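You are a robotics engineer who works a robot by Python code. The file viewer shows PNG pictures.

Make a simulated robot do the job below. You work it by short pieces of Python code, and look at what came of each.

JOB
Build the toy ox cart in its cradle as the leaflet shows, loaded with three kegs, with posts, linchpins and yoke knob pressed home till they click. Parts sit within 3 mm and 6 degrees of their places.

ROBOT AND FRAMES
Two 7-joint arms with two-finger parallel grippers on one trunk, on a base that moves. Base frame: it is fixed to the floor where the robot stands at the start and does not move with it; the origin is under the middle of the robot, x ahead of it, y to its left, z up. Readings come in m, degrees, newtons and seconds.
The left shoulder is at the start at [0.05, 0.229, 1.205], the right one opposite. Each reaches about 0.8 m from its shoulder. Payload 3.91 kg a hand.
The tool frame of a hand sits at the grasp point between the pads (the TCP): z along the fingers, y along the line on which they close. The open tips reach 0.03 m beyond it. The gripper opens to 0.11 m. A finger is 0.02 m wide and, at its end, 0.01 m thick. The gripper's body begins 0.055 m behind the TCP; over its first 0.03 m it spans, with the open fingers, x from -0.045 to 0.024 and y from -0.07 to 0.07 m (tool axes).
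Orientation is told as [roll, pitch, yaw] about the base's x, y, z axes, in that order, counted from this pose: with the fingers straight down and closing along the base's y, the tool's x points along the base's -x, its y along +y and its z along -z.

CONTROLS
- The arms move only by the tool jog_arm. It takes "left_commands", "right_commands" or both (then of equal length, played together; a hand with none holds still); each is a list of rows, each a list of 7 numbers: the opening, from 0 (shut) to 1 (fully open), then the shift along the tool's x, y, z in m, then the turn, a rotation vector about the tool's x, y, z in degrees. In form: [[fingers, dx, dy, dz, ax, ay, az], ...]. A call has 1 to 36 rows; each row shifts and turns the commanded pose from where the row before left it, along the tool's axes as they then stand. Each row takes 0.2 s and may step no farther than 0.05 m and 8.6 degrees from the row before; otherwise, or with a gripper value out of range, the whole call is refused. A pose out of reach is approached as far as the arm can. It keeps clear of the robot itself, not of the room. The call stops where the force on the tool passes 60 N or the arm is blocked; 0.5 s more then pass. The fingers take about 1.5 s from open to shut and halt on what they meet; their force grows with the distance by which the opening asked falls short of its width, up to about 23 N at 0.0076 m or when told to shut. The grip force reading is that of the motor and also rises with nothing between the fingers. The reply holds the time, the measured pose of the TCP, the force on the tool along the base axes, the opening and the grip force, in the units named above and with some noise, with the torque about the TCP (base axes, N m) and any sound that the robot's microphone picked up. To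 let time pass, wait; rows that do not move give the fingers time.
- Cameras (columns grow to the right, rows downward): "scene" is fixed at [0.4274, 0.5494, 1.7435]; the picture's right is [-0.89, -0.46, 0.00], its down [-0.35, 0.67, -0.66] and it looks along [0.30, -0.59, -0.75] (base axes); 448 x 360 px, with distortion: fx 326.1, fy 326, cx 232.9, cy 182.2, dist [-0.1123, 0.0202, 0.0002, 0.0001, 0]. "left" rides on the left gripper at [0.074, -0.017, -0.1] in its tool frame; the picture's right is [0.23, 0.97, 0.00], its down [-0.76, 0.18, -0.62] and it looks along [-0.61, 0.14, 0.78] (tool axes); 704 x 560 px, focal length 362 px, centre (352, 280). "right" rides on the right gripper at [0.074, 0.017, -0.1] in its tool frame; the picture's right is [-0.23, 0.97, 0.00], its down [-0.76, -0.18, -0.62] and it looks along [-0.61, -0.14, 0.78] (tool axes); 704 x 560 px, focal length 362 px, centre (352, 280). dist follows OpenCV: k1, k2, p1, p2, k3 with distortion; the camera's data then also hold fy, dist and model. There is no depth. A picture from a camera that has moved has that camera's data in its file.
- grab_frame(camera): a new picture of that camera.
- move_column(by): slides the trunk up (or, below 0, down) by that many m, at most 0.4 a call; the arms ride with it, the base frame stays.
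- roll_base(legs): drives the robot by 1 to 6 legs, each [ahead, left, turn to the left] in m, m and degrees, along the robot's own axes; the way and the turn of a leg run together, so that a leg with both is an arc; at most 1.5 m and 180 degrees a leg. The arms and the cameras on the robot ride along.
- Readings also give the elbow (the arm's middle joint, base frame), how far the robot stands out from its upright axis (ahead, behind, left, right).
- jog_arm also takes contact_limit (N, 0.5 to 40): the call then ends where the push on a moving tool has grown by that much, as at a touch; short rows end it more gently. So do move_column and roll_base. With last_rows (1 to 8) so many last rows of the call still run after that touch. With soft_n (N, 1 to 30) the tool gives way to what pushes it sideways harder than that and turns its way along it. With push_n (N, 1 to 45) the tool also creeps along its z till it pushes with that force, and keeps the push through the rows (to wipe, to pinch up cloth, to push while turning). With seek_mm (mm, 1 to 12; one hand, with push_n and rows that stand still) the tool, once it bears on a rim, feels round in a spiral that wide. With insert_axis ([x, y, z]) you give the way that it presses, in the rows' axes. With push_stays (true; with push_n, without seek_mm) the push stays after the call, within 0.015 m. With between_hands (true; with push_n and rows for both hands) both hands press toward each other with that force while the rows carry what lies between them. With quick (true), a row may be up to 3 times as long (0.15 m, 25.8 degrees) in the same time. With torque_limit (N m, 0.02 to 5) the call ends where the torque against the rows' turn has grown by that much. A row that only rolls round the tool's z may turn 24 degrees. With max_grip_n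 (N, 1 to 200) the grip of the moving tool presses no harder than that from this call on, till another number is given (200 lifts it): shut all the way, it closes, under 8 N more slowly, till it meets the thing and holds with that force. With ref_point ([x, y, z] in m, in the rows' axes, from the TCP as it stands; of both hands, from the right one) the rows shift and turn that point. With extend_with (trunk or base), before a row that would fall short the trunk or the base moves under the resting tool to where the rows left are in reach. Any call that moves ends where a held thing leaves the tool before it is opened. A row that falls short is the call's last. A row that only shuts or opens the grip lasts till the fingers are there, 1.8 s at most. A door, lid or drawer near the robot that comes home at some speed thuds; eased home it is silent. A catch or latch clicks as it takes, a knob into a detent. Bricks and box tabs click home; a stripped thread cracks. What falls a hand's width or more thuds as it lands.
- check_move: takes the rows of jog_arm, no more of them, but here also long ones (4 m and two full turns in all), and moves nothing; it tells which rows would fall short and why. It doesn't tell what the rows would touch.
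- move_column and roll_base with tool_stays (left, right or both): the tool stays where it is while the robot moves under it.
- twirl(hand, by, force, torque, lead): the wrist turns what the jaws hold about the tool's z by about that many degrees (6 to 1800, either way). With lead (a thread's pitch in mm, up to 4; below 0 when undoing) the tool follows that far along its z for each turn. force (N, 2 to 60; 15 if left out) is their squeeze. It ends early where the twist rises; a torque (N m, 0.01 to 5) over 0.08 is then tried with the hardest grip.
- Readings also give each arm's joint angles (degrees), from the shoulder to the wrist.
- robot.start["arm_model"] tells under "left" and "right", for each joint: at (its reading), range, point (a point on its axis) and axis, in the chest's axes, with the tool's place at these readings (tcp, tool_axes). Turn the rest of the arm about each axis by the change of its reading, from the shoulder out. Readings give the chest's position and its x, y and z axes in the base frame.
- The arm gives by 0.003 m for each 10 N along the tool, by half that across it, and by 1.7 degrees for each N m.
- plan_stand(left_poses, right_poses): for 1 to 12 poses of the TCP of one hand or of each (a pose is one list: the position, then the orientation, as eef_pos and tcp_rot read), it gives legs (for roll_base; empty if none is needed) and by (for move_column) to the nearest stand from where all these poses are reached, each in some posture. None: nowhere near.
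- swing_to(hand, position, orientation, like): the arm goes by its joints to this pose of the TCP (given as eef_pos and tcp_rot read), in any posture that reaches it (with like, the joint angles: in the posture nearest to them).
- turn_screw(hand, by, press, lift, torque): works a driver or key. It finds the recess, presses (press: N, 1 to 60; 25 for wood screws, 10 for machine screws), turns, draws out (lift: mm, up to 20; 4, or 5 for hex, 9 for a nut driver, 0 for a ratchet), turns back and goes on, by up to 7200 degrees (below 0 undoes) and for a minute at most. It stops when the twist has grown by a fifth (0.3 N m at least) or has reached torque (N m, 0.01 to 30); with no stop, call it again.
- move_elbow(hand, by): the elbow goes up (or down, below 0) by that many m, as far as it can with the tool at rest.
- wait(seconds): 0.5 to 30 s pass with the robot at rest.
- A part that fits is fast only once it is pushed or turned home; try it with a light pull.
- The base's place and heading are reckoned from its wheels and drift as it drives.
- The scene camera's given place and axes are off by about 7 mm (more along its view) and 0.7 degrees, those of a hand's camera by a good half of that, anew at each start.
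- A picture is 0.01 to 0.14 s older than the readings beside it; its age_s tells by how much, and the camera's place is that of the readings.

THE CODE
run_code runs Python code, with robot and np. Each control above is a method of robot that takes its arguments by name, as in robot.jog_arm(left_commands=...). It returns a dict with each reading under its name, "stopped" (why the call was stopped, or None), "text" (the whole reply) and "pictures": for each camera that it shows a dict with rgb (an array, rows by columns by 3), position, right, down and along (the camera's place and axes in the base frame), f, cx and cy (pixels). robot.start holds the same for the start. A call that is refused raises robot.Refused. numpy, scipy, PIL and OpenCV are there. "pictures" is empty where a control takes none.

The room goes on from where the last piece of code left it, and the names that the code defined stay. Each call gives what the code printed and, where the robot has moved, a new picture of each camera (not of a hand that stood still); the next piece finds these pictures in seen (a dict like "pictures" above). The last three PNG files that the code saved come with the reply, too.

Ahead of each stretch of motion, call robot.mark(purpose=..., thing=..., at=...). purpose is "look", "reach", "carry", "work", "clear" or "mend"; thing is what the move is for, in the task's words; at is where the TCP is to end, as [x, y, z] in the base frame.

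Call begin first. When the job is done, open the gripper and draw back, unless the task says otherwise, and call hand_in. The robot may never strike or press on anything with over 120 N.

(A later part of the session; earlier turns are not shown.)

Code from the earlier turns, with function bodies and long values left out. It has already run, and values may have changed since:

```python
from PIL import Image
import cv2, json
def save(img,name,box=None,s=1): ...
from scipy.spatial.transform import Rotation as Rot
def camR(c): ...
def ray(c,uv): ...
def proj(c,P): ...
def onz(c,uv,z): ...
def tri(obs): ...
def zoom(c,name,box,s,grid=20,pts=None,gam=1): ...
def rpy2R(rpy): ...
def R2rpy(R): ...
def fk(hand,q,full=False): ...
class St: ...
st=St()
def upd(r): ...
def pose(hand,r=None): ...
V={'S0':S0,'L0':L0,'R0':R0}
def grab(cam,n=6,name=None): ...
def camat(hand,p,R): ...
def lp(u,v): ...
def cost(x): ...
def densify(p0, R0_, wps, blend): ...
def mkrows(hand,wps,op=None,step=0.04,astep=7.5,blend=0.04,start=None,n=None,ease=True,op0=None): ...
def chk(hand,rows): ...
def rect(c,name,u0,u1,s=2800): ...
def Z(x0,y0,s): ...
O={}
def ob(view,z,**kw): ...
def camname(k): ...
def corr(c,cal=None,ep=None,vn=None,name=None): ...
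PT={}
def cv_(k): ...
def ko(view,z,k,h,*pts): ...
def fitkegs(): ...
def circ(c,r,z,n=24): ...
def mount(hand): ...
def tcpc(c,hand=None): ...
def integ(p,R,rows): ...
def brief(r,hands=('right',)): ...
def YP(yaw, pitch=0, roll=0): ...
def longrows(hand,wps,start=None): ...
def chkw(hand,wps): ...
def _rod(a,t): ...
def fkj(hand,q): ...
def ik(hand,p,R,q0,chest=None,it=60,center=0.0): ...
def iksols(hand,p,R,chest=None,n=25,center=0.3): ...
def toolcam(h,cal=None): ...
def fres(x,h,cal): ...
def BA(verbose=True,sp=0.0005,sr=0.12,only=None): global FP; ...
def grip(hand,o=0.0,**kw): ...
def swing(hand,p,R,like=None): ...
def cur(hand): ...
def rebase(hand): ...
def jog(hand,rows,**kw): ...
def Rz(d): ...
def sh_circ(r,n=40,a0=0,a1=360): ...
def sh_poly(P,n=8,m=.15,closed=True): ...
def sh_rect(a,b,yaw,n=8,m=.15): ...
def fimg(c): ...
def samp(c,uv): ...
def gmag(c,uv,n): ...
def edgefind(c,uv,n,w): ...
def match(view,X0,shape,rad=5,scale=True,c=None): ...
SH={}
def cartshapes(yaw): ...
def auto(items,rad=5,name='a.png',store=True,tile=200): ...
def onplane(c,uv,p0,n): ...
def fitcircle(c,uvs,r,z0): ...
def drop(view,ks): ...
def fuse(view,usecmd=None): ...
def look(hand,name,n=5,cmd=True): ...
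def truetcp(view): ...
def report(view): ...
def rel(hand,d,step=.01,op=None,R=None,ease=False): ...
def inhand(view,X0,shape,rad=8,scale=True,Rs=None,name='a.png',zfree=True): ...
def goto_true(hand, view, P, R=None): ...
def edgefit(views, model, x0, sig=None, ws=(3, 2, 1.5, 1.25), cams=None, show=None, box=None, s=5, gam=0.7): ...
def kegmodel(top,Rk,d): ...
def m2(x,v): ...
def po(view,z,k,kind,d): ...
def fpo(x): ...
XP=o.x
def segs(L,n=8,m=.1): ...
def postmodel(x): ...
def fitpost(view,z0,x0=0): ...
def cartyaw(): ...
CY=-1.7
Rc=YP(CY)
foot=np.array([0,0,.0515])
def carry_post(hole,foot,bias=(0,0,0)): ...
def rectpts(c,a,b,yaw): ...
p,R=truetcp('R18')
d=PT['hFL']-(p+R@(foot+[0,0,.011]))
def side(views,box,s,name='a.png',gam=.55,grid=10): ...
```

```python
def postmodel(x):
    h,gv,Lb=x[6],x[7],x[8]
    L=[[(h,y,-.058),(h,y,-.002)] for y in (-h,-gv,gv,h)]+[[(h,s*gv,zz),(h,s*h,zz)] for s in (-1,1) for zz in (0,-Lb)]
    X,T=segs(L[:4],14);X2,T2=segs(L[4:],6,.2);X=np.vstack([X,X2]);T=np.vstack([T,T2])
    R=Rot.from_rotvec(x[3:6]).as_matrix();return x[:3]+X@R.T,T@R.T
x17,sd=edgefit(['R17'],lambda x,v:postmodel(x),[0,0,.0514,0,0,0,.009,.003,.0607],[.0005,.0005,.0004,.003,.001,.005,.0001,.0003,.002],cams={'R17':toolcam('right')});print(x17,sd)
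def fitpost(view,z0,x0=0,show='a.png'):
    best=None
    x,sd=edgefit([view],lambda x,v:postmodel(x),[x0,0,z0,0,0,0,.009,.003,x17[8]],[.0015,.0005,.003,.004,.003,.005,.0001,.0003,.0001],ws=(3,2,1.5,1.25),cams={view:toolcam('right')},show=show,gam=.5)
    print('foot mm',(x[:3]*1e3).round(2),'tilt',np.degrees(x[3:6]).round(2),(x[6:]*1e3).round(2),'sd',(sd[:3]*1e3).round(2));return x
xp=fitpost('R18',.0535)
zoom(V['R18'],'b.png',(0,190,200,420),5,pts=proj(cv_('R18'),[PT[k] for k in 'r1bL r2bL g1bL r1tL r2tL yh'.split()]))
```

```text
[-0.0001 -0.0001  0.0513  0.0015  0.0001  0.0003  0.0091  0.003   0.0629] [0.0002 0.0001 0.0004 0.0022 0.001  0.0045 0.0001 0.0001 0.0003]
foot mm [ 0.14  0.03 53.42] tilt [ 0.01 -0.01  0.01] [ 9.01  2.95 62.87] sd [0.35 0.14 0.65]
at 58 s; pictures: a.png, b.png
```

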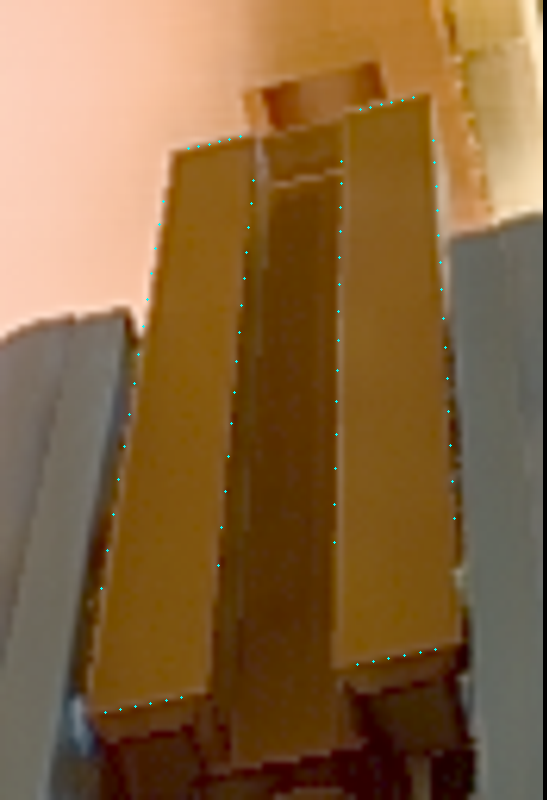

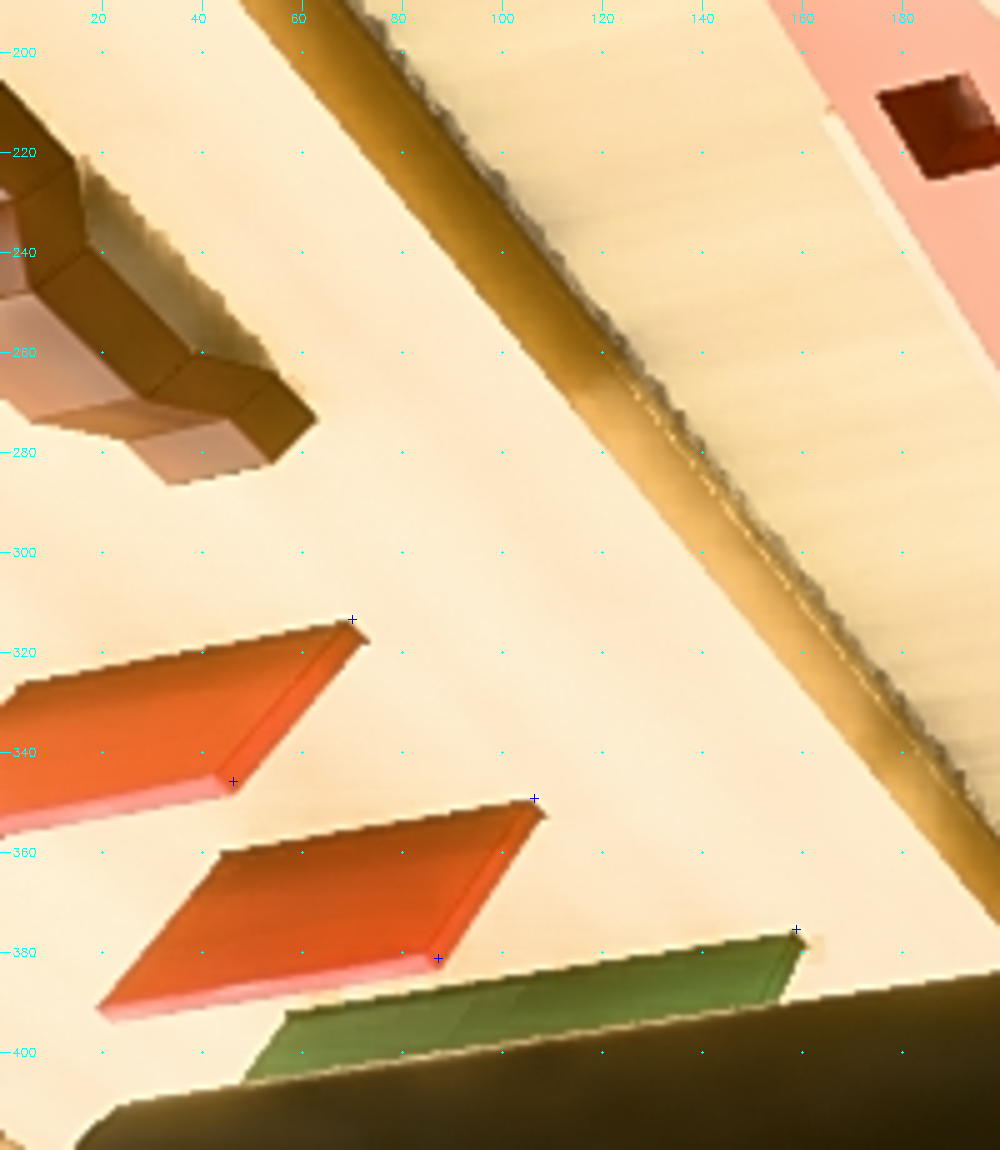

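```python
foot=xp[:3]
p,R=truetcp('R18');d=PT['hFL']-(p+R@(foot+[0,0,.011]));print(d)
p,R=cur('right')
robot.mark(purpose='work',thing='post',at=[p[0]+d[0],p[1]+d[1],.9895])
rows=mkrows('right',[(p+[d[0],d[1],-.002],R),(p+[d[0],d[1],d[2]-.011-.003],R)],step=.003,ease=False,blend=.001)
r=jog('right',rows,contact_limit=8);brief(r)
c=look('right','R19',cmd=False)
auto([('R19','hFR sR axR')],rad=6,name='b.png');BA(False);report('R19');xp=fitpost('R19',foot[2])
p,R=truetcp('R19');print('foot - hole',p+R@xp[:3]-PT['hFL'])
```

```text
[-0.0005 -0.0005 -0.0054]
t=59.8 stopped=stopped in row 7 (right hand): the force on the tool changed by as much as was asked; the commanded pose now lies on the row's line, as far along as the tool got err=[1.  1.4 3.4] [ 0.   0.  -0.1]
 right p=[0.7187, -0.101, 0.9896] rot=[0.0, -0.2, -1.8] F=[-0.2, 0.2, 0.1] T=[0.03, -0.01, 0.01] w=0.0176 g=23.2 q=[94.3, 1.7, -101.9, 71.7, -82.2, 80.2, -109.1]
 | right joints allow a turn about the tool's z of: [300.0, -60.0]
 | heard: snap
 | stopped in row 7 (right hand): the force on the tool changed by as much as was asked; the commanded pose now lies on the row's line, as far along as the tool got chest [0.2333, -0.1537, 1.208]
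R19 true [ 0.7184 -0.1009  0.9898] [-0.02 -0.07 -1.83] | cam [ 0.1  0.9 -0.1] [0.07 0.11 0.06] | read [ 0.3 -0.1 -0.2] [ 0.02 -0.13  0.03]
foot mm [ 0.28  0.09 53.22] tilt [ 0.04 -0.01 -0.02] [ 9.01  2.93 62.87] sd [0.33 0.14 0.64]
foot - hole [0.0002 0.     0.0004]
at 60 s; pictures: scene, right, b.png, a.png
```

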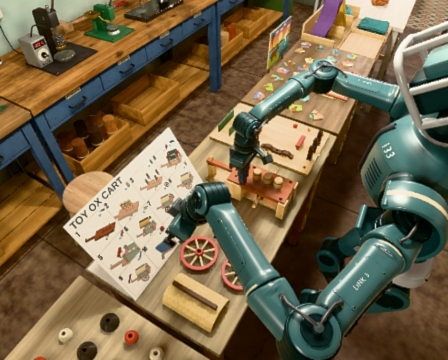

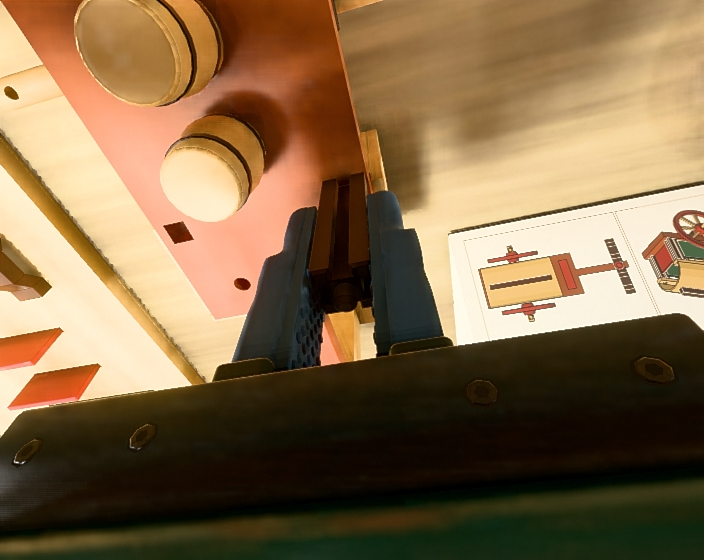

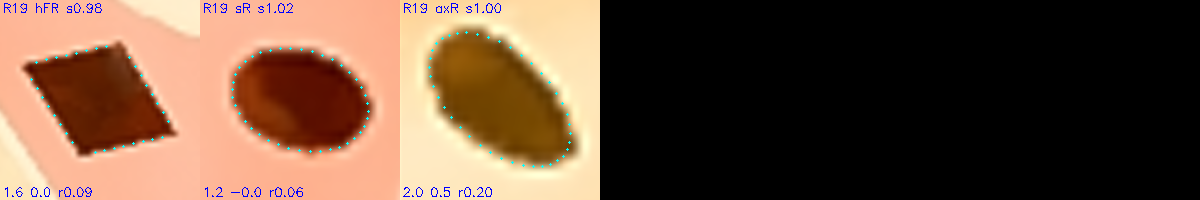

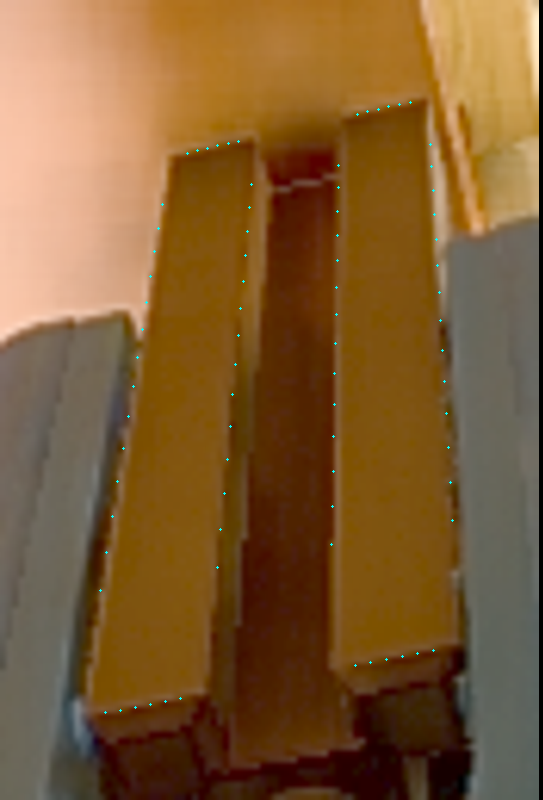

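```python
st.cmd['right']=truetcp('R19')
rows=rel('right',[0,0,.0015],step=.00075)+[[0.0,0,0,0,0,0,0]]*3
r=jog('right',rows);brief(r)
c=look('right','R20',cmd=False)
for k in ('hFR','sR','axR'): print(k,np.array(match('R20',PT[k],SH[k],6)[0])-O[k]['R19'])
xp=fitpost('R20',foot[2])
a=V['R19']['rgb'];b=V['R20']['rgb']
g=lambda im,bx:cv2.cvtColor(im,cv2.COLOR_RGB2GRAY)[bx[1]:bx[3],bx[0]:bx[2]].astype(np.float32)
def shift(v1,v2,bx):
    A=g(V[v1]['rgb'],bx);B=g(V[v2]['rgb'],bx);w=np.eye(2,3,dtype=np.float32)
    cc,w=cv2.findTransformECC(A,B,w,cv2.MOTION_TRANSLATION,(3,100,1e-6),None,3);return w[:,2].round(2)
print('leaflet',shift('R19','R20',(470,230,690,310)),'kegs',shift('R19','R20',(70,5,280,230)),'boards',shift('R19','R20',(2,320,110,400)))
```

```text
t=60.8 stopped=None err=[ 0.1  0.8 -1.5] [0.1 0.1 0.1]
 right p=[0.7187, -0.101, 0.9898] rot=[0.0, -0.1, -1.7] F=[-1.1, -0.7, -2.6] T=[0.01, -0.02, -0.01] w=0.0176 g=22.9 q=[94.3, 1.7, -101.8, 71.7, -82.2, 80.2, -109.1]
 | left_mean force: [0.61, -0.04, -0.19]
 | right_mean force: [-0.06, 0.0, -1.91]
 | right joints allow a turn about the tool's z of: [300.0, -60.0] chest [0.2334, -0.1537, 1.208]
hFR [ 0.0392 -0.0752]
sR [ 0.033  -0.0365]
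axR [0.5607 0.0031]
foot mm [ 0.26  0.09 53.28] tilt [ 0.01 -0.01 -0.02] [ 9.    2.92 62.87] sd [0.33 0.14 0.65]
leaflet [-0.13 -0.04] kegs [ 0.01 -0.11] boards [-0.1   0.21]
at 61 s; pictures: scene, a.png
```

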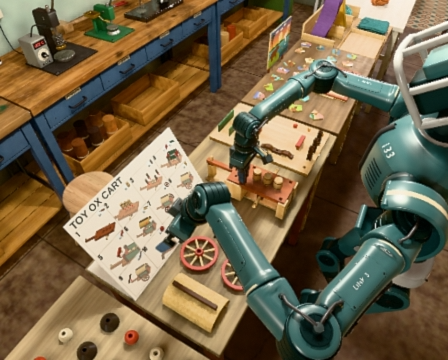

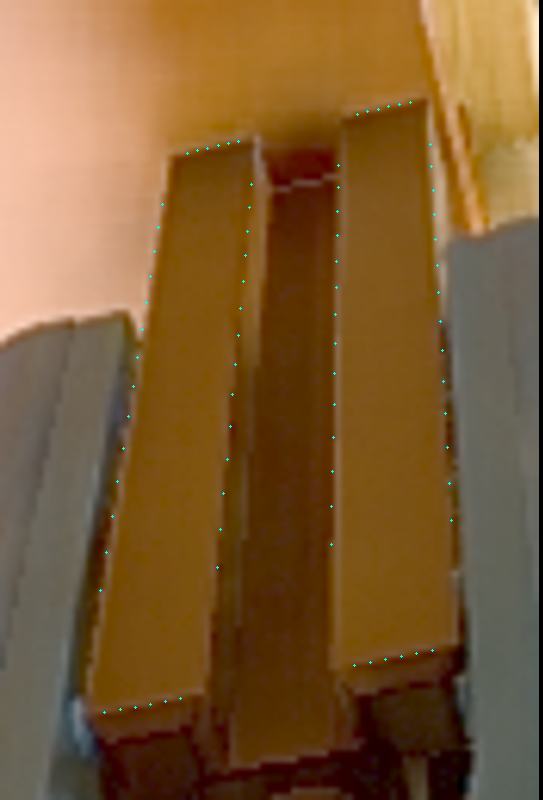

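```python
def fetch_post(i,view):
    p,R=cur('right');g=np.array([*XP[3*i:3*i+2],.917]);Rg=YP(-1.7)
    robot.mark(purpose='clear',thing='post',at=[p[0],p[1],1.06])
    r=grip('right',0.3)
    robot.mark(purpose='reach',thing='post',at=list(g))
    r=jog('right',mkrows('right',[([p[0],p[1],1.085],R),([g[0],g[1],1.06],Rg),(g,Rg)],blend=[.035,.07]));brief(r)
    look('right',view)
    x,sd=edgefit([view],lambda x,v:postmodel(x),[0,0,.0514,0,0,0,.009,.003,x17[8]],[.002,.002,.001,.004,.003,.02,.0001,.0003,.0001],ws=(5,3,2,1.5,1.25),cams={view:toolcam('right')},show='a.png',gam=.5)
    print('foot mm',(x[:3]*1e3).round(2),'tilt',np.degrees(x[3:6]).round(2));return x
xp=fetch_post(1,'R21')
```

```text
t=64.9 stopped=None err=[-0.2 -0.1  1.6] [-0.1  0.3  0. ]
 right p=[0.5718, -0.3884, 0.9187] rot=[-0.1, 0.3, -1.6] F=[0.2, -0.6, -0.5] T=[-0.01, 0.0, 0.01] w=0.0326 g=0.0 q=[88.7, 61.6, -110.8, 127.3, -104.1, 73.3, -110.1]
 | right joints allow a turn about the tool's z of: [280.0, -60.0] chest [0.2327, -0.1542, 1.2113]
foot mm [ 0.54  0.85 50.36] tilt [ 0.01  0.18 -0.36]
at 65 s; pictures: scene, right, a.png
```

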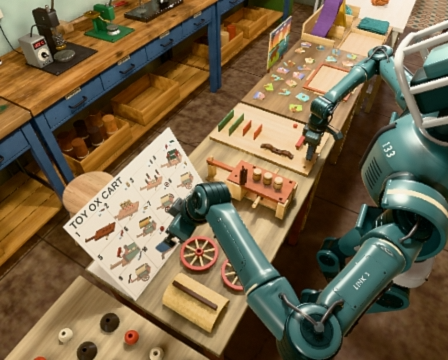

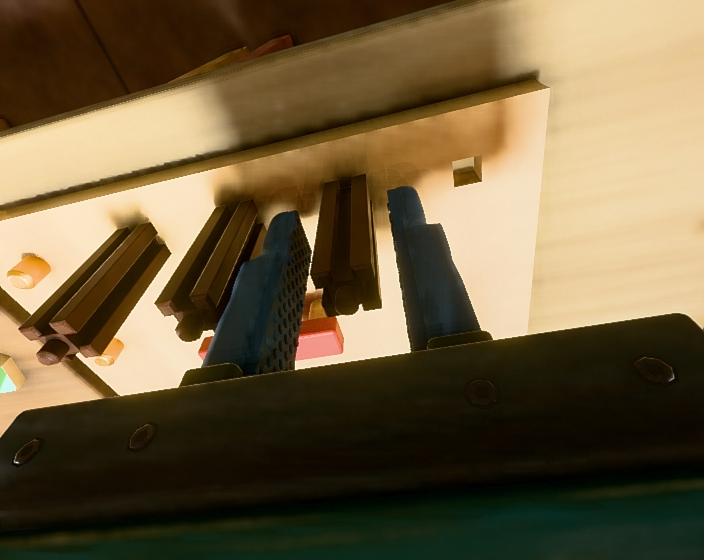

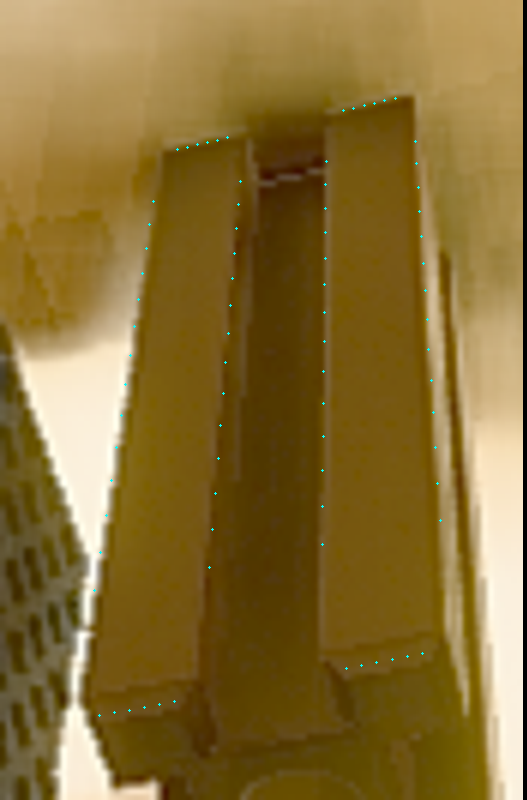

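```python
def postmodel(x):
    h,gv,Lb=x[6],x[7],x[8];ch=.001
    L=[[(h,y,-.058),(h,y,-.002)] for y in (-h,-gv,gv,h)]+[[(h,s*gv,zz),(h,s*h,zz)] for s in (-1,1) for zz in (0,-Lb)]+[[(h-ch,s*(gv+ch),-Lb-ch),(h-ch,s*(h-ch),-Lb-ch)] for s in (-1,1)]
    X,T=segs(L[:4],14);X2,T2=segs(L[4:],6,.2);X=np.vstack([X,X2]);T=np.vstack([T,T2])
    R=Rot.from_rotvec(x[3:6]).as_matrix();return x[:3]+X@R.T,T@R.T
def score(view,c,X,T):
    uv=proj(c,X);t=proj(c,X+T*1e-4)-uv;t/=np.linalg.norm(t,axis=1)[:,None];return np.sqrt(gmag(V[view],uv,np.c_[t[:,1],-t[:,0]])).mean()
def fitpost(view,z0,x0=0,show='a.png',y0=0):
    tc=toolcam('right');best=max(((score(view,tc,*postmodel(np.array([x0+a,y0+b,z0+e,0,0,0,.009,.003,x17[8]]))),a,b,e) for a in np.arange(-.002,.0021,.0004) for b in np.arange(-.0016,.0017,.0004) for e in np.arange(-.004,.0041,.0005)))
    x,sd=edgefit([view],lambda x,v:postmodel(x),[x0+best[1],y0+best[2],z0+best[3],0,0,0,.009,.003,x17[8]],[.0015,.0005,.003,.004,.003,.005,.0001,.0003,.0001],ws=(1.5,1.25),cams={view:tc},show=show,gam=.5)
    print(view,'foot mm',(x[:3]*1e3).round(2),'tilt',np.degrees(x[3:6]).round(2),'sd',(sd[:3]*1e3).round(2));return x
for v in ('R17','R18','R21'): xp=fitpost(v,.052)
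def take_post(xp,hole,view):
    r=jog('right',[[.22,0,float(xp[1]),0,0,0,0],[0,0,0,0,0,0,0]],max_grip_n=200);brief(r)
    p,R=cur('right');tg=PT[hole]+[0,0,.018]-Rc@np.array([xp[0],0,xp[2]]);top=1.085
    robot.mark(purpose='carry',thing='post',at=list(tg-[0,0,.018]))
    rows=[[0,0,0,-z,0,0,0] for z in (.003,.005,.008)];s=integ(p,R,rows)
    rows+=mkrows('right',[([p[0],p[1],top],R),([tg[0],tg[1],top],Rc),(tg,Rc)],blend=[.06,.03],start=s)
    r=jog('right',rows);brief(r);look('right',view)
take_post(xp,'hFR','R22');xp=fitpost('R22',xp[2])
```

```text
R17 foot mm [ 0.02 -0.06 51.11] tilt [ 0.13 -0.02  0.02] sd [0.31 0.13 0.59]
R18 foot mm [ 0.11  0.02 53.48] tilt [ 0.02 -0.01  0.01] sd [0.34 0.14 0.64]
R21 foot mm [-0.64  0.5  53.13] tilt [ 0.02 -0.01  0.01] sd [0.34 0.13 0.65]
t=65.9 stopped=None err=[-0.7  0.   1.5] [-0.1  0.2 -0. ]
 right p=[0.5727, -0.3867, 0.9175] rot=[-0.1, 0.3, -1.6] F=[0.4, 0.6, -0.3] T=[0.02, 0.02, 0.01] w=0.0175 g=23.0 q=[88.6, 61.5, -110.8, 127.4, -104.2, 73.4, -109.9]
 | right joints allow a turn about the tool's z of: [280.0, -60.0] chest [0.2327, -0.1542, 1.2113]
t=69.5 stopped=None err=[-0.4  1.  -1.2] [-0.2  0.2  0.1]
 right p=[0.7139, -0.1829, 1.005] rot=[-0.1, 0.2, -1.6] F=[0.9, 1.0, 0.0] T=[0.01, -0.04, 0.01] w=0.0175 g=23.1 q=[96.6, 16.4, -101.1, 85.4, -82.8, 81.6, -110.3]
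 | right joints allow a turn about the tool's z of: [300.0, -60.0] chest [0.2335, -0.1535, 1.2076]
R22 foot mm [-0.72  0.06 52.3 ] tilt [-0.04 -0.08 -0.02] sd [0.38 0.14 0.65]
at 69 s; pictures: scene, right, a.png
```

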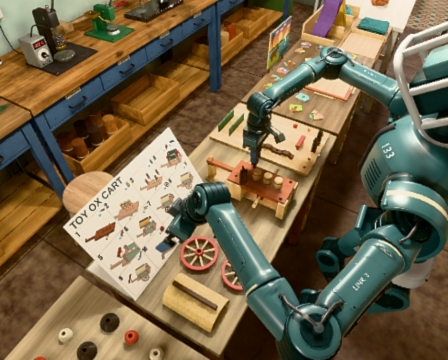

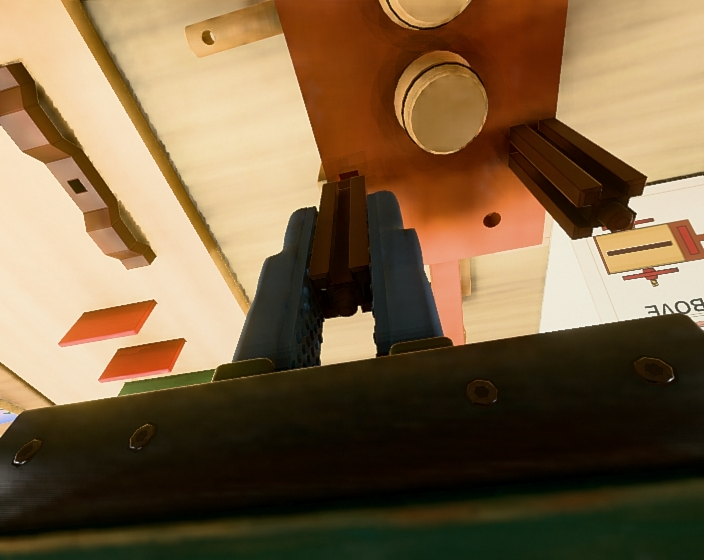

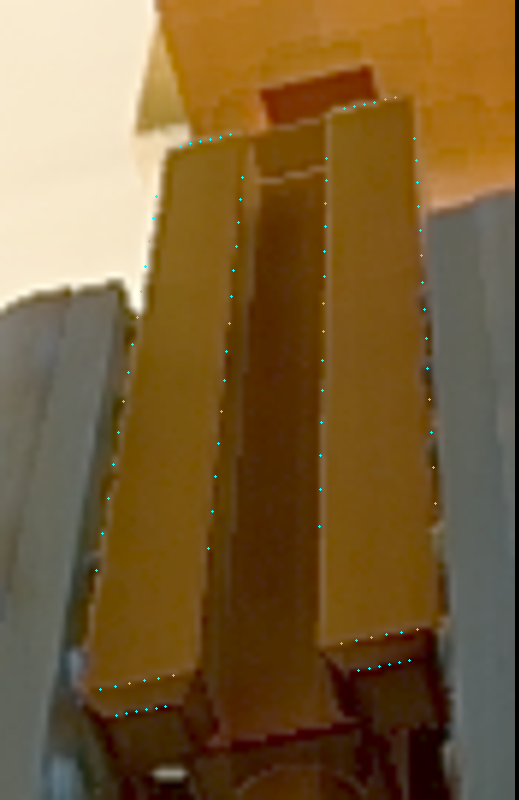

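```python
def align_post(view,hole,xp,feats):
    auto([(view,feats)],rad=6,name='b.png');BA(False);report(view)
    p,R=truetcp(view);Rp=Rot.from_rotvec(xp[3:6]).as_matrix();d=PT[hole]-(p+R@(xp[:3]+Rp@[0,0,.011]));print('hole - tenon tip',d)
    zoom(V[view],'c.png',(315,155,385,200),10,10,pts=proj(cv_(view),rectpts(PT[hole],.0104,.0104,CY)),gam=.55);return d
d=align_post('R22','hFR',xp,'axR sL yh')
```

```text
R22 true [ 0.7146 -0.1826  1.0064] [-0.21  0.2  -1.68] | cam [ 0.1  0.9 -0.4] [-0.01  0.03  0.07] | read [-0.7 -0.3 -1.4] [ 0.11 -0.    0.08] | cmd [ 0.5 -0.1  0.8] [ 0.2  -0.21 -0.02]
hole - tenon tip [ 0.0006  0.0001 -0.007 ]
at 69 s; pictures: b.png, c.png
```

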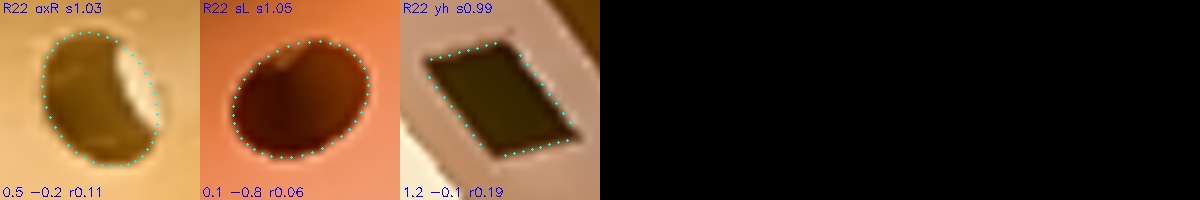

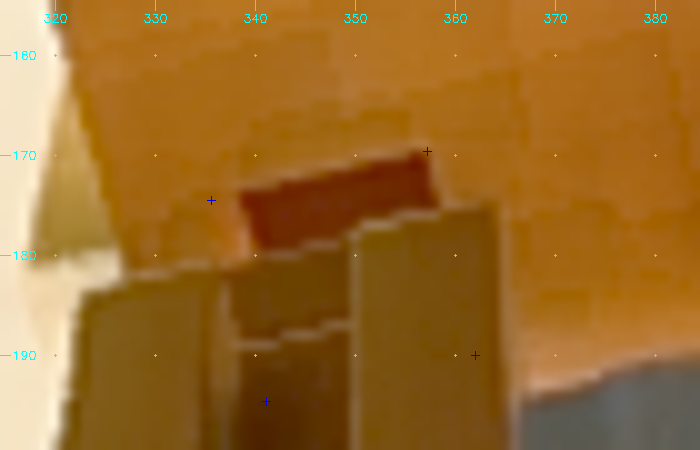

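```python
def press_post(d,hole,view,feats,xp,lim=10):
    p,R=cur('right')
    robot.mark(purpose='work',thing='post',at=[p[0]+d[0],p[1]+d[1],p[2]+d[2]-.011])
    rows=mkrows('right',[(p+[d[0],d[1],-.003],R),(p+[d[0],d[1],d[2]-.011-.004],R)],step=.003,ease=False,blend=.001)
    r=jog('right',rows,contact_limit=lim);brief(r);snap='snap' in r['text'] or 'click' in r['text']
    look('right',view,cmd=False);auto([(view,feats)],rad=6,name='b.png');BA(False);report(view);x=fitpost(view,xp[2],xp[0])
    p,R=truetcp(view);st.cmd['right']=(p,R);print('foot - hole',p+R@x[:3]-PT[hole])
    if snap: pull(view)
    return snap
def pull(view,h='right',dz=.002):
    o=st.open[h];r=jog(h,rel(h,[0,0,dz],step=dz/2)+[[o,0,0,0,0,0,0]]*3);print('pull',r[h+'_mean force'],r[h+'_eef_pos'],[l for l in r['text'].split('\n') if 'heard' in l])
    look(h,view+'p',cmd=False);print('picture shift',shift(view,view+'p',(60,5,640,170)))
press_post(d,'hFR','R23','axR sL yh',xp)
```

```text
t=71.3 stopped=None err=[-0.6  0.5  2.9] [-0.3  0.2  0. ]
 right p=[0.715, -0.1831, 0.9881] rot=[0.0, 0.2, -1.6] F=[-1.8, -0.5, 8.1] T=[-0.04, 0.05, 0.01] w=0.0175 g=22.4 q=[94.8, 16.2, -102.0, 84.9, -84.3, 80.0, -110.4]
 | right joints allow a turn about the tool's z of: [300.0, -60.0]
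 | heard: snap chest [0.2325, -0.1545, 1.2086]
R23 true [ 0.7153 -0.1827  0.9882] [-0.12  0.14 -1.72] | cam [-0.2  0.6 -0. ] [-0.14  0.02  0.04] | read [-0.3 -0.4 -0.1] [0.12 0.06 0.12]
R23 foot mm [-0.81  0.04 52.41] tilt [-0.08 -0.07  0.01] sd [0.32 0.13 0.61]
foot - hole [ 0.0004 -0.0001 -0.0004]
pull [-0.4, -0.55, 3.15] [0.7151, -0.1831, 0.9881] []
picture shift [0.04 0.03]
at 73 s; pictures: scene, right, b.png, a.png
```

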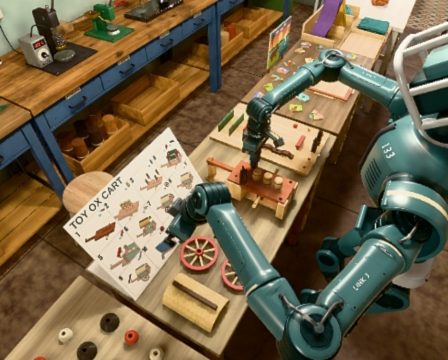

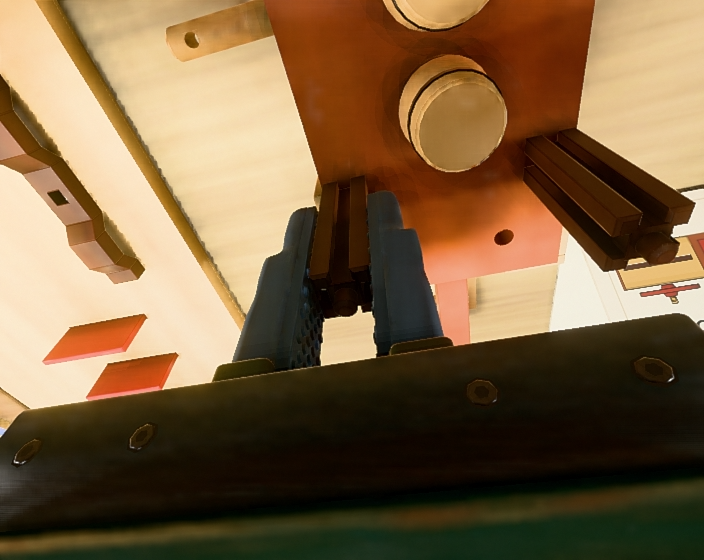

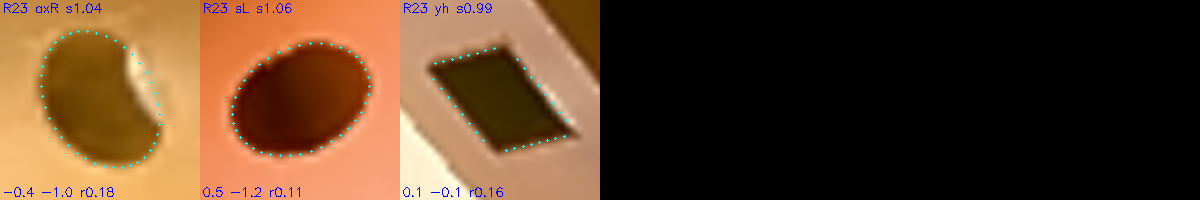

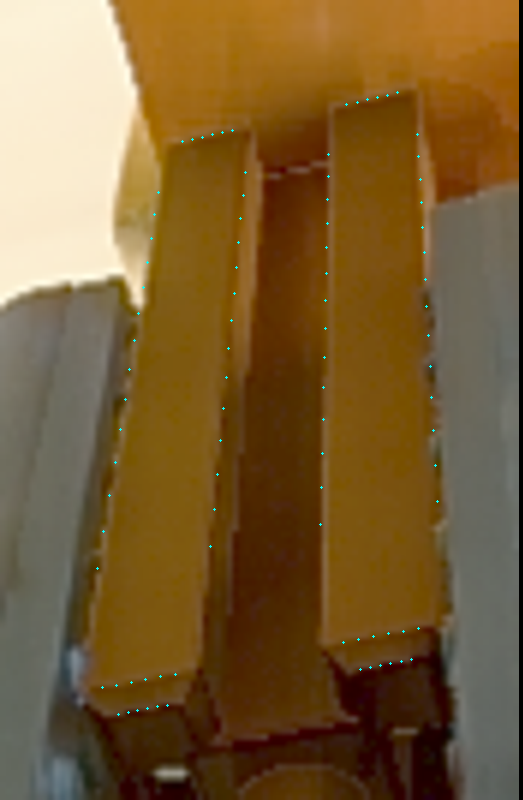

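```python
st.cmd['right']=(st.cmd['right'][0]-[0,0,.003],st.cmd['right'][1])
pull('R23',dz=.0024)
def press_post(d,hole,view,feats,xp,lim=10):
    p,R=cur('right')
    robot.mark(purpose='work',thing='post',at=[p[0]+d[0],p[1]+d[1],p[2]+d[2]-.011])
    rows=mkrows('right',[(p+[d[0],d[1],-.003],R),(p+[d[0],d[1],d[2]-.011-.004],R)],step=.003,ease=False,blend=.001)
    r=jog('right',rows,contact_limit=lim);brief(r);snap='snap' in r['text'] or 'click' in r['text']
    look('right',view,cmd=False);auto([(view,feats)],rad=6,name='b.png');BA(False);report(view);x=fitpost(view,xp[2],xp[0])
    p,R=truetcp(view);fz=max(0,r['right_ft_force'][2]);print('foot - hole',p+R@x[:3]-PT[hole])
    if r['stopped']: st.cmd['right']=(p-[0,0,.0005+fz*.0004],R)
    if snap: pull(view,dz=.0016+fz*.0004)
    return snap
if st.last['right_mean force'][2]<-1: 
    def fetch_post(i,view):
        p,R=cur('right');g=np.array([*XP[3*i:3*i+2],.917]);Rg=YP(-1.7)
        robot.mark(purpose='clear',thing='post',at=[p[0],p[1],1.06])
        r=grip('right',0.3)
        robot.mark(purpose='reach',thing='post',at=list(g))
        r=jog('right',mkrows('right',[([p[0],p[1],1.09],R),([g[0],g[1],1.06],Rg),(g,Rg)],blend=[.035,.07]));brief(r)
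        look('right',view);return fitpost(view,.052)
    xp=fetch_post(2,'R24')
```

```text
pull [0.27, -0.01, -1.7] [0.7151, -0.1831, 0.9883] []
picture shift [ 0.13 -0.22]
t=77.6 stopped=None err=[ 0.2  0.4 -0.2] [ 0.1  0.1 -0. ]
 right p=[0.5706, -0.4373, 0.9157] rot=[0.0, 0.0, -1.7] F=[0.6, 0.1, 0.3] T=[0.03, 0.0, 0.0] w=0.0328 g=0.1 q=[89.0, 71.0, -111.3, 126.5, -104.0, 72.5, -120.3]
 | right joints allow a turn about the tool's z of: [290.0, -50.0] chest [0.2337, -0.1541, 1.2113]
R24 foot mm [-0.29 -0.05 51.31] tilt [ 0.05 -0.01 -0.05] sd [0.33 0.13 0.61]
at 78 s; pictures: scene, right, a.png
```

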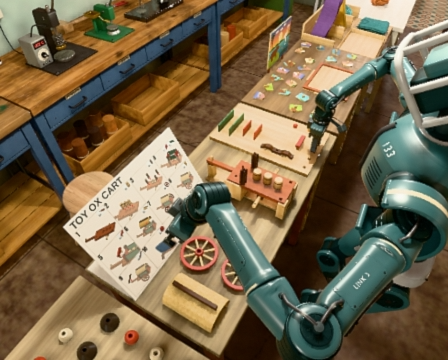

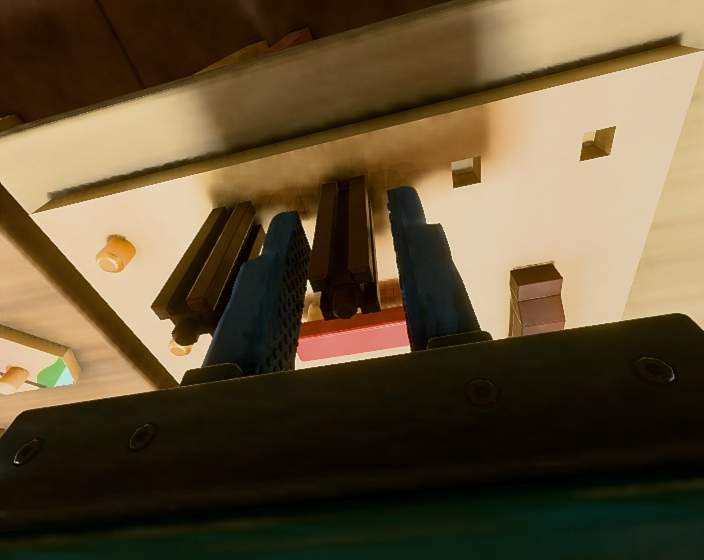

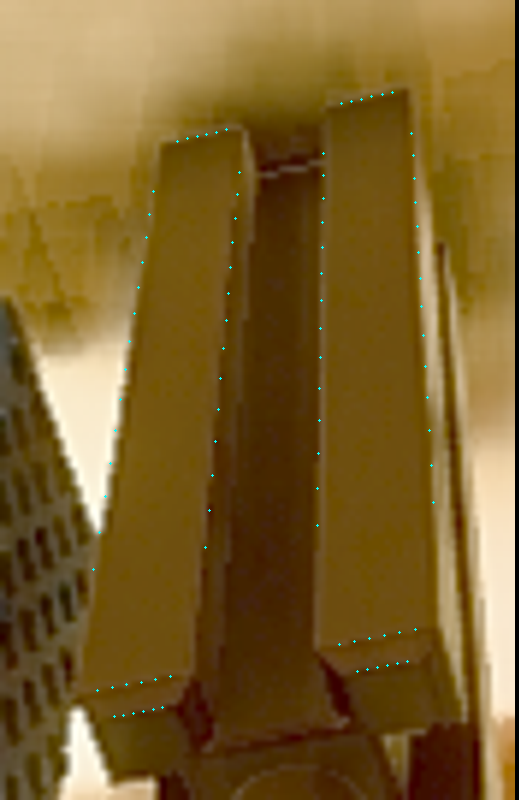

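```python
take_post(xp,'hRL','R25');xp=fitpost('R25',xp[2])
d=align_post('R25','hRL',xp,'hRR axL')
```

```text
t=78.5 stopped=None err=[ 0.2  0.4 -0.1] [ 0.1  0.1 -0. ]
 right p=[0.5706, -0.4373, 0.9157] rot=[0.0, 0.0, -1.7] F=[0.8, -0.2, -0.5] T=[0.05, -0.06, -0.02] w=0.0175 g=23.0 q=[88.9, 71.0, -111.3, 126.5, -104.0, 72.5, -120.3]
 | left_mean force: [-0.15, -0.17, -0.02]
 | right_mean force: [-0.04, 0.13, 0.26]
 | right joints allow a turn about the tool's z of: [290.0, -50.0] chest [0.2337, -0.1541, 1.2113]
t=82.5 stopped=None err=[-1.3  0.3 -1.1] [ 0.1  0.1 -0. ]
 right p=[0.5821, -0.0985, 1.0039] rot=[0.0, 0.0, -1.7] F=[0.3, 0.2, 0.1] T=[-0.01, 0.03, -0.05] w=0.0175 g=22.9 q=[100.3, 5.4, -102.2, 102.7, -82.3, 76.9, -82.7]
 | right joints allow a turn about the tool's z of: [290.0, -90.0] chest [0.234, -0.1542, 1.2075]
R25 foot mm [ 0.04 -0.04 50.99] tilt [ 0.03 -0.04  0.06] sd [0.32 0.13 0.6 ]
R25 true [ 0.5822 -0.097   1.0047] [ 0.06 -0.01 -1.65] | cam [-1.3  0.5 -0.2] [ 0.02  0.1  -0.06] | read [-0.1 -1.5 -0.8] [-0.06  0.02 -0.05] | cmd [-0.   0.2  0.8] [-0.06  0.02 -0.05]
hole - tenon tip [ 0.0002  0.0002 -0.0064]
at 83 s; pictures: scene, right, a.png, b.png, c.png
```

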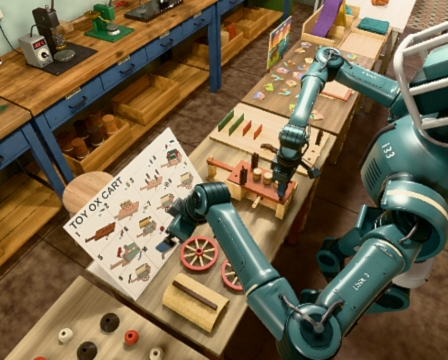

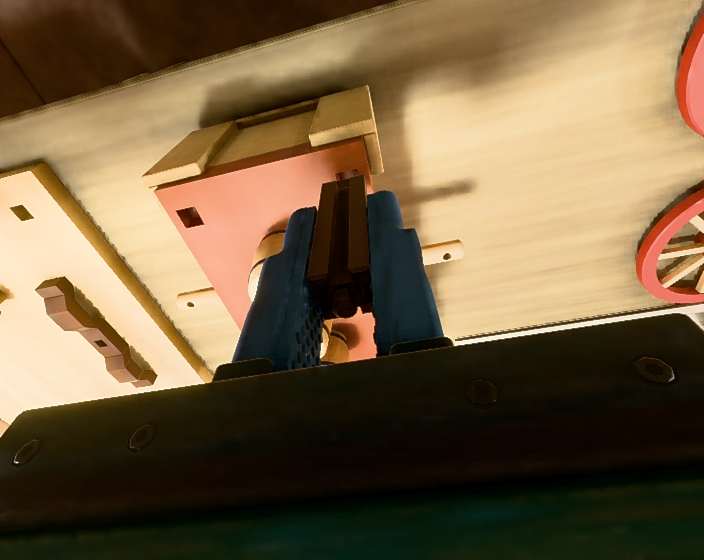

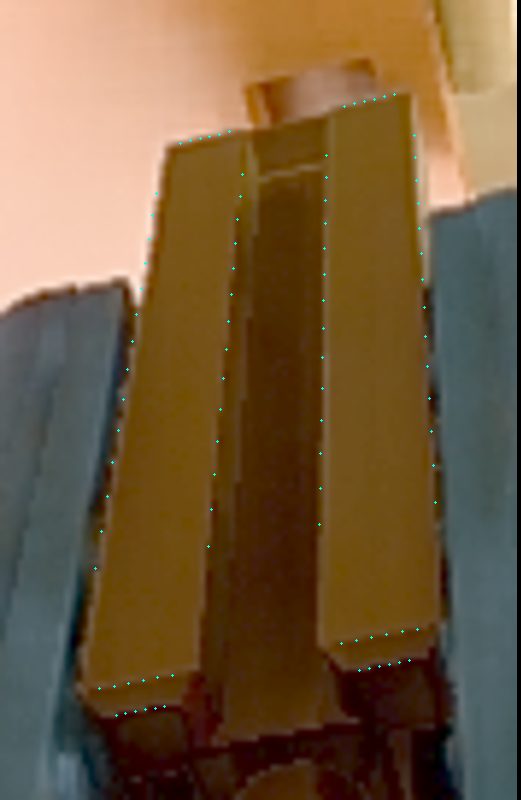

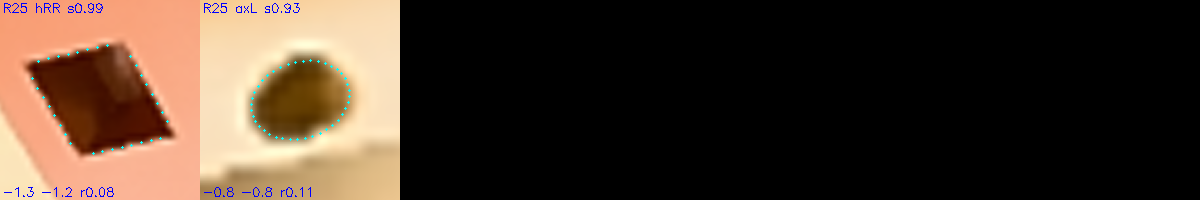

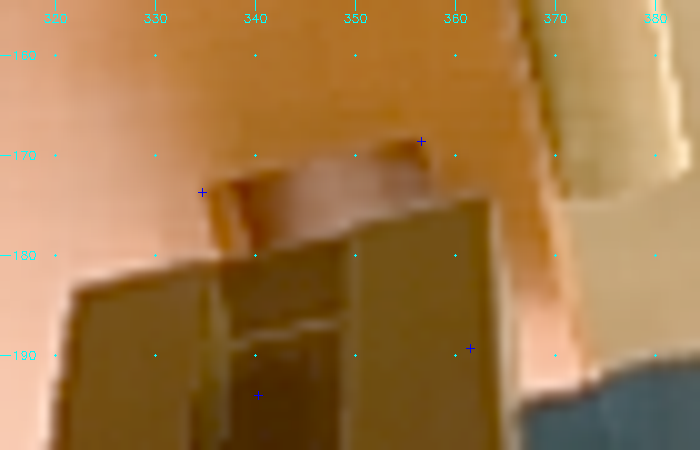

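```python
ok=press_post(d,'hRL','R26','hRR axL axR',xp)
if ok and st.last['right_mean force'][2]<-1: xp=fetch_post(3,'R27')
```

```text
t=84.4 stopped=None err=[ 1.  -0.   3.7] [ 0.  -0.1  0.1]
 right p=[0.5821, -0.098, 0.9874] rot=[0.0, -0.1, -1.6] F=[-0.7, -1.1, 7.6] T=[-0.06, 0.02, 0.01] w=0.0175 g=23.3 q=[98.5, 5.0, -103.8, 102.3, -84.3, 75.6, -82.5]
 | right joints allow a turn about the tool's z of: [260.0, -90.0]
 | heard: snap chest [0.2335, -0.1544, 1.2076]
R26 true [ 0.5826 -0.0971  0.9872] [ 0.08 -0.06 -1.66] | cam [0.8 0.4 0.6] [-0.06 -0.02  0.01] | read [-0.5 -0.9  0.2] [-0.08 -0.04  0.06]
R26 foot mm [ 0.18 -0.   50.72] tilt [ 0.06 -0.03  0.03] sd [0.31 0.13 0.6 ]
foot - hole [ 0.0001 -0.0001  0.0002]
pull [-0.09, 0.05, -1.85] [0.5822, -0.098, 0.9877] []
picture shift [-0.04  0.05]
t=90.4 stopped=None err=[-0.3 -1.6 -1.1] [0.  0.1 0. ]
 right p=[0.5682, -0.4883, 0.9169] rot=[0.1, 0.1, -1.7] F=[1.1, 0.1, 0.8] T=[0.0, 0.0, -0.01] w=0.0324 g=0.2 q=[87.4, 79.4, -109.1, 124.1, -102.8, 72.5, -131.3]
 | right joints allow a turn about the tool's z of: [300.0, -40.0] chest [0.2341, -0.1537, 1.2109]
R27 foot mm [-1.04  0.36 50.54] tilt [ 0.17  0.02 -0.01] sd [0.35 0.13 0.67]
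at 90 s; pictures: scene, right, b.png, a.png
```

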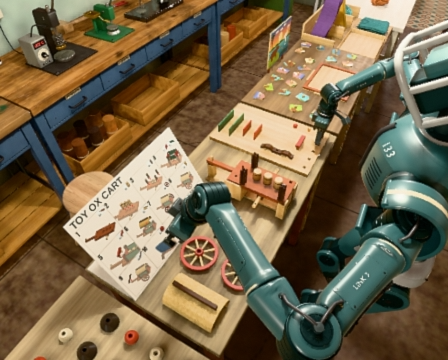

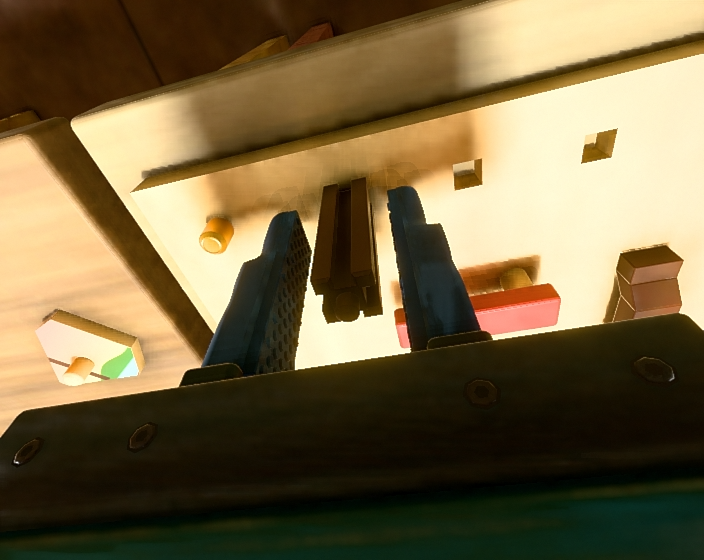

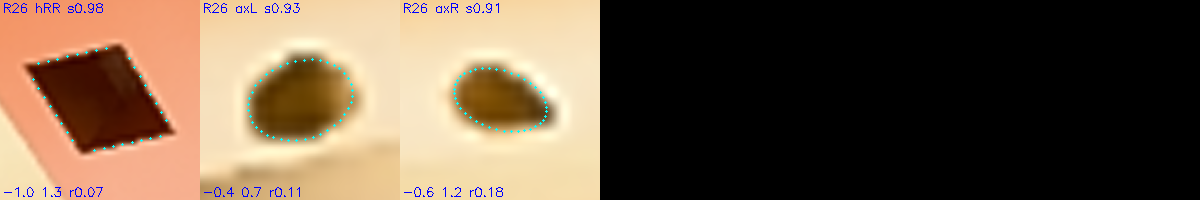

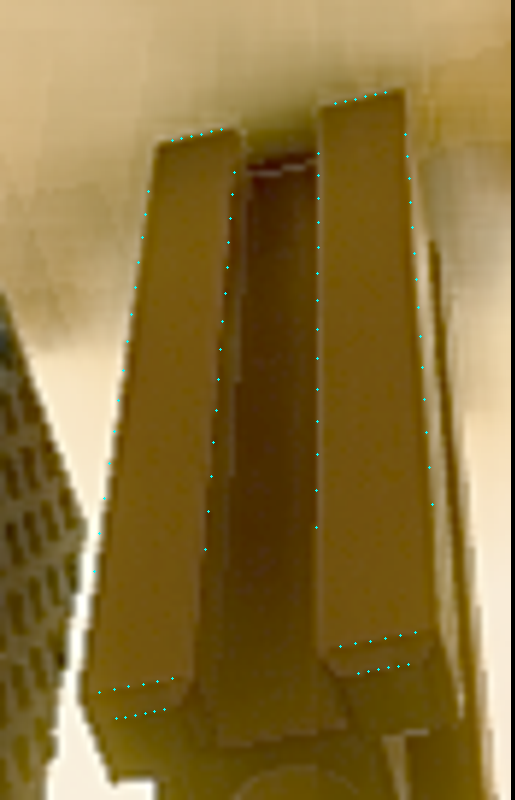

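```python
take_post(xp,'hRR','R28');xp=fitpost('R28',xp[2],xp[0])
```

```text
t=91.4 stopped=None err=[0.1 0.8 0.3] [0.1 0.1 0.1]
 right p=[0.5697, -0.4874, 0.9178] rot=[0.1, 0.1, -1.7] F=[0.2, -0.3, -0.3] T=[0.01, 0.0, -0.02] w=0.0176 g=22.8 q=[87.4, 79.2, -109.0, 124.0, -102.8, 72.6, -131.3]
 | right joints allow a turn about the tool's z of: [300.0, -40.0] chest [0.2341, -0.1537, 1.2109]
t=95.3 stopped=None err=[ 0.5  0.3 -0.5] [0.2 0.1 0.1]
 right p=[0.5793, -0.1787, 1.0034] rot=[0.1, 0.1, -1.7] F=[0.1, -0.3, -0.5] T=[0.01, 0.0, 0.03] w=0.0176 g=23.2 q=[100.3, 20.7, -103.2, 115.6, -85.2, 77.2, -84.8]
 | right joints allow a turn about the tool's z of: [260.0, -80.0] chest [0.2334, -0.1542, 1.2085]
R28 foot mm [-0.01 -0.01 50.44] tilt [-0.01 -0.07  0.02] sd [0.34 0.14 0.61]
at 95 s; pictures: scene, right, a.png
```

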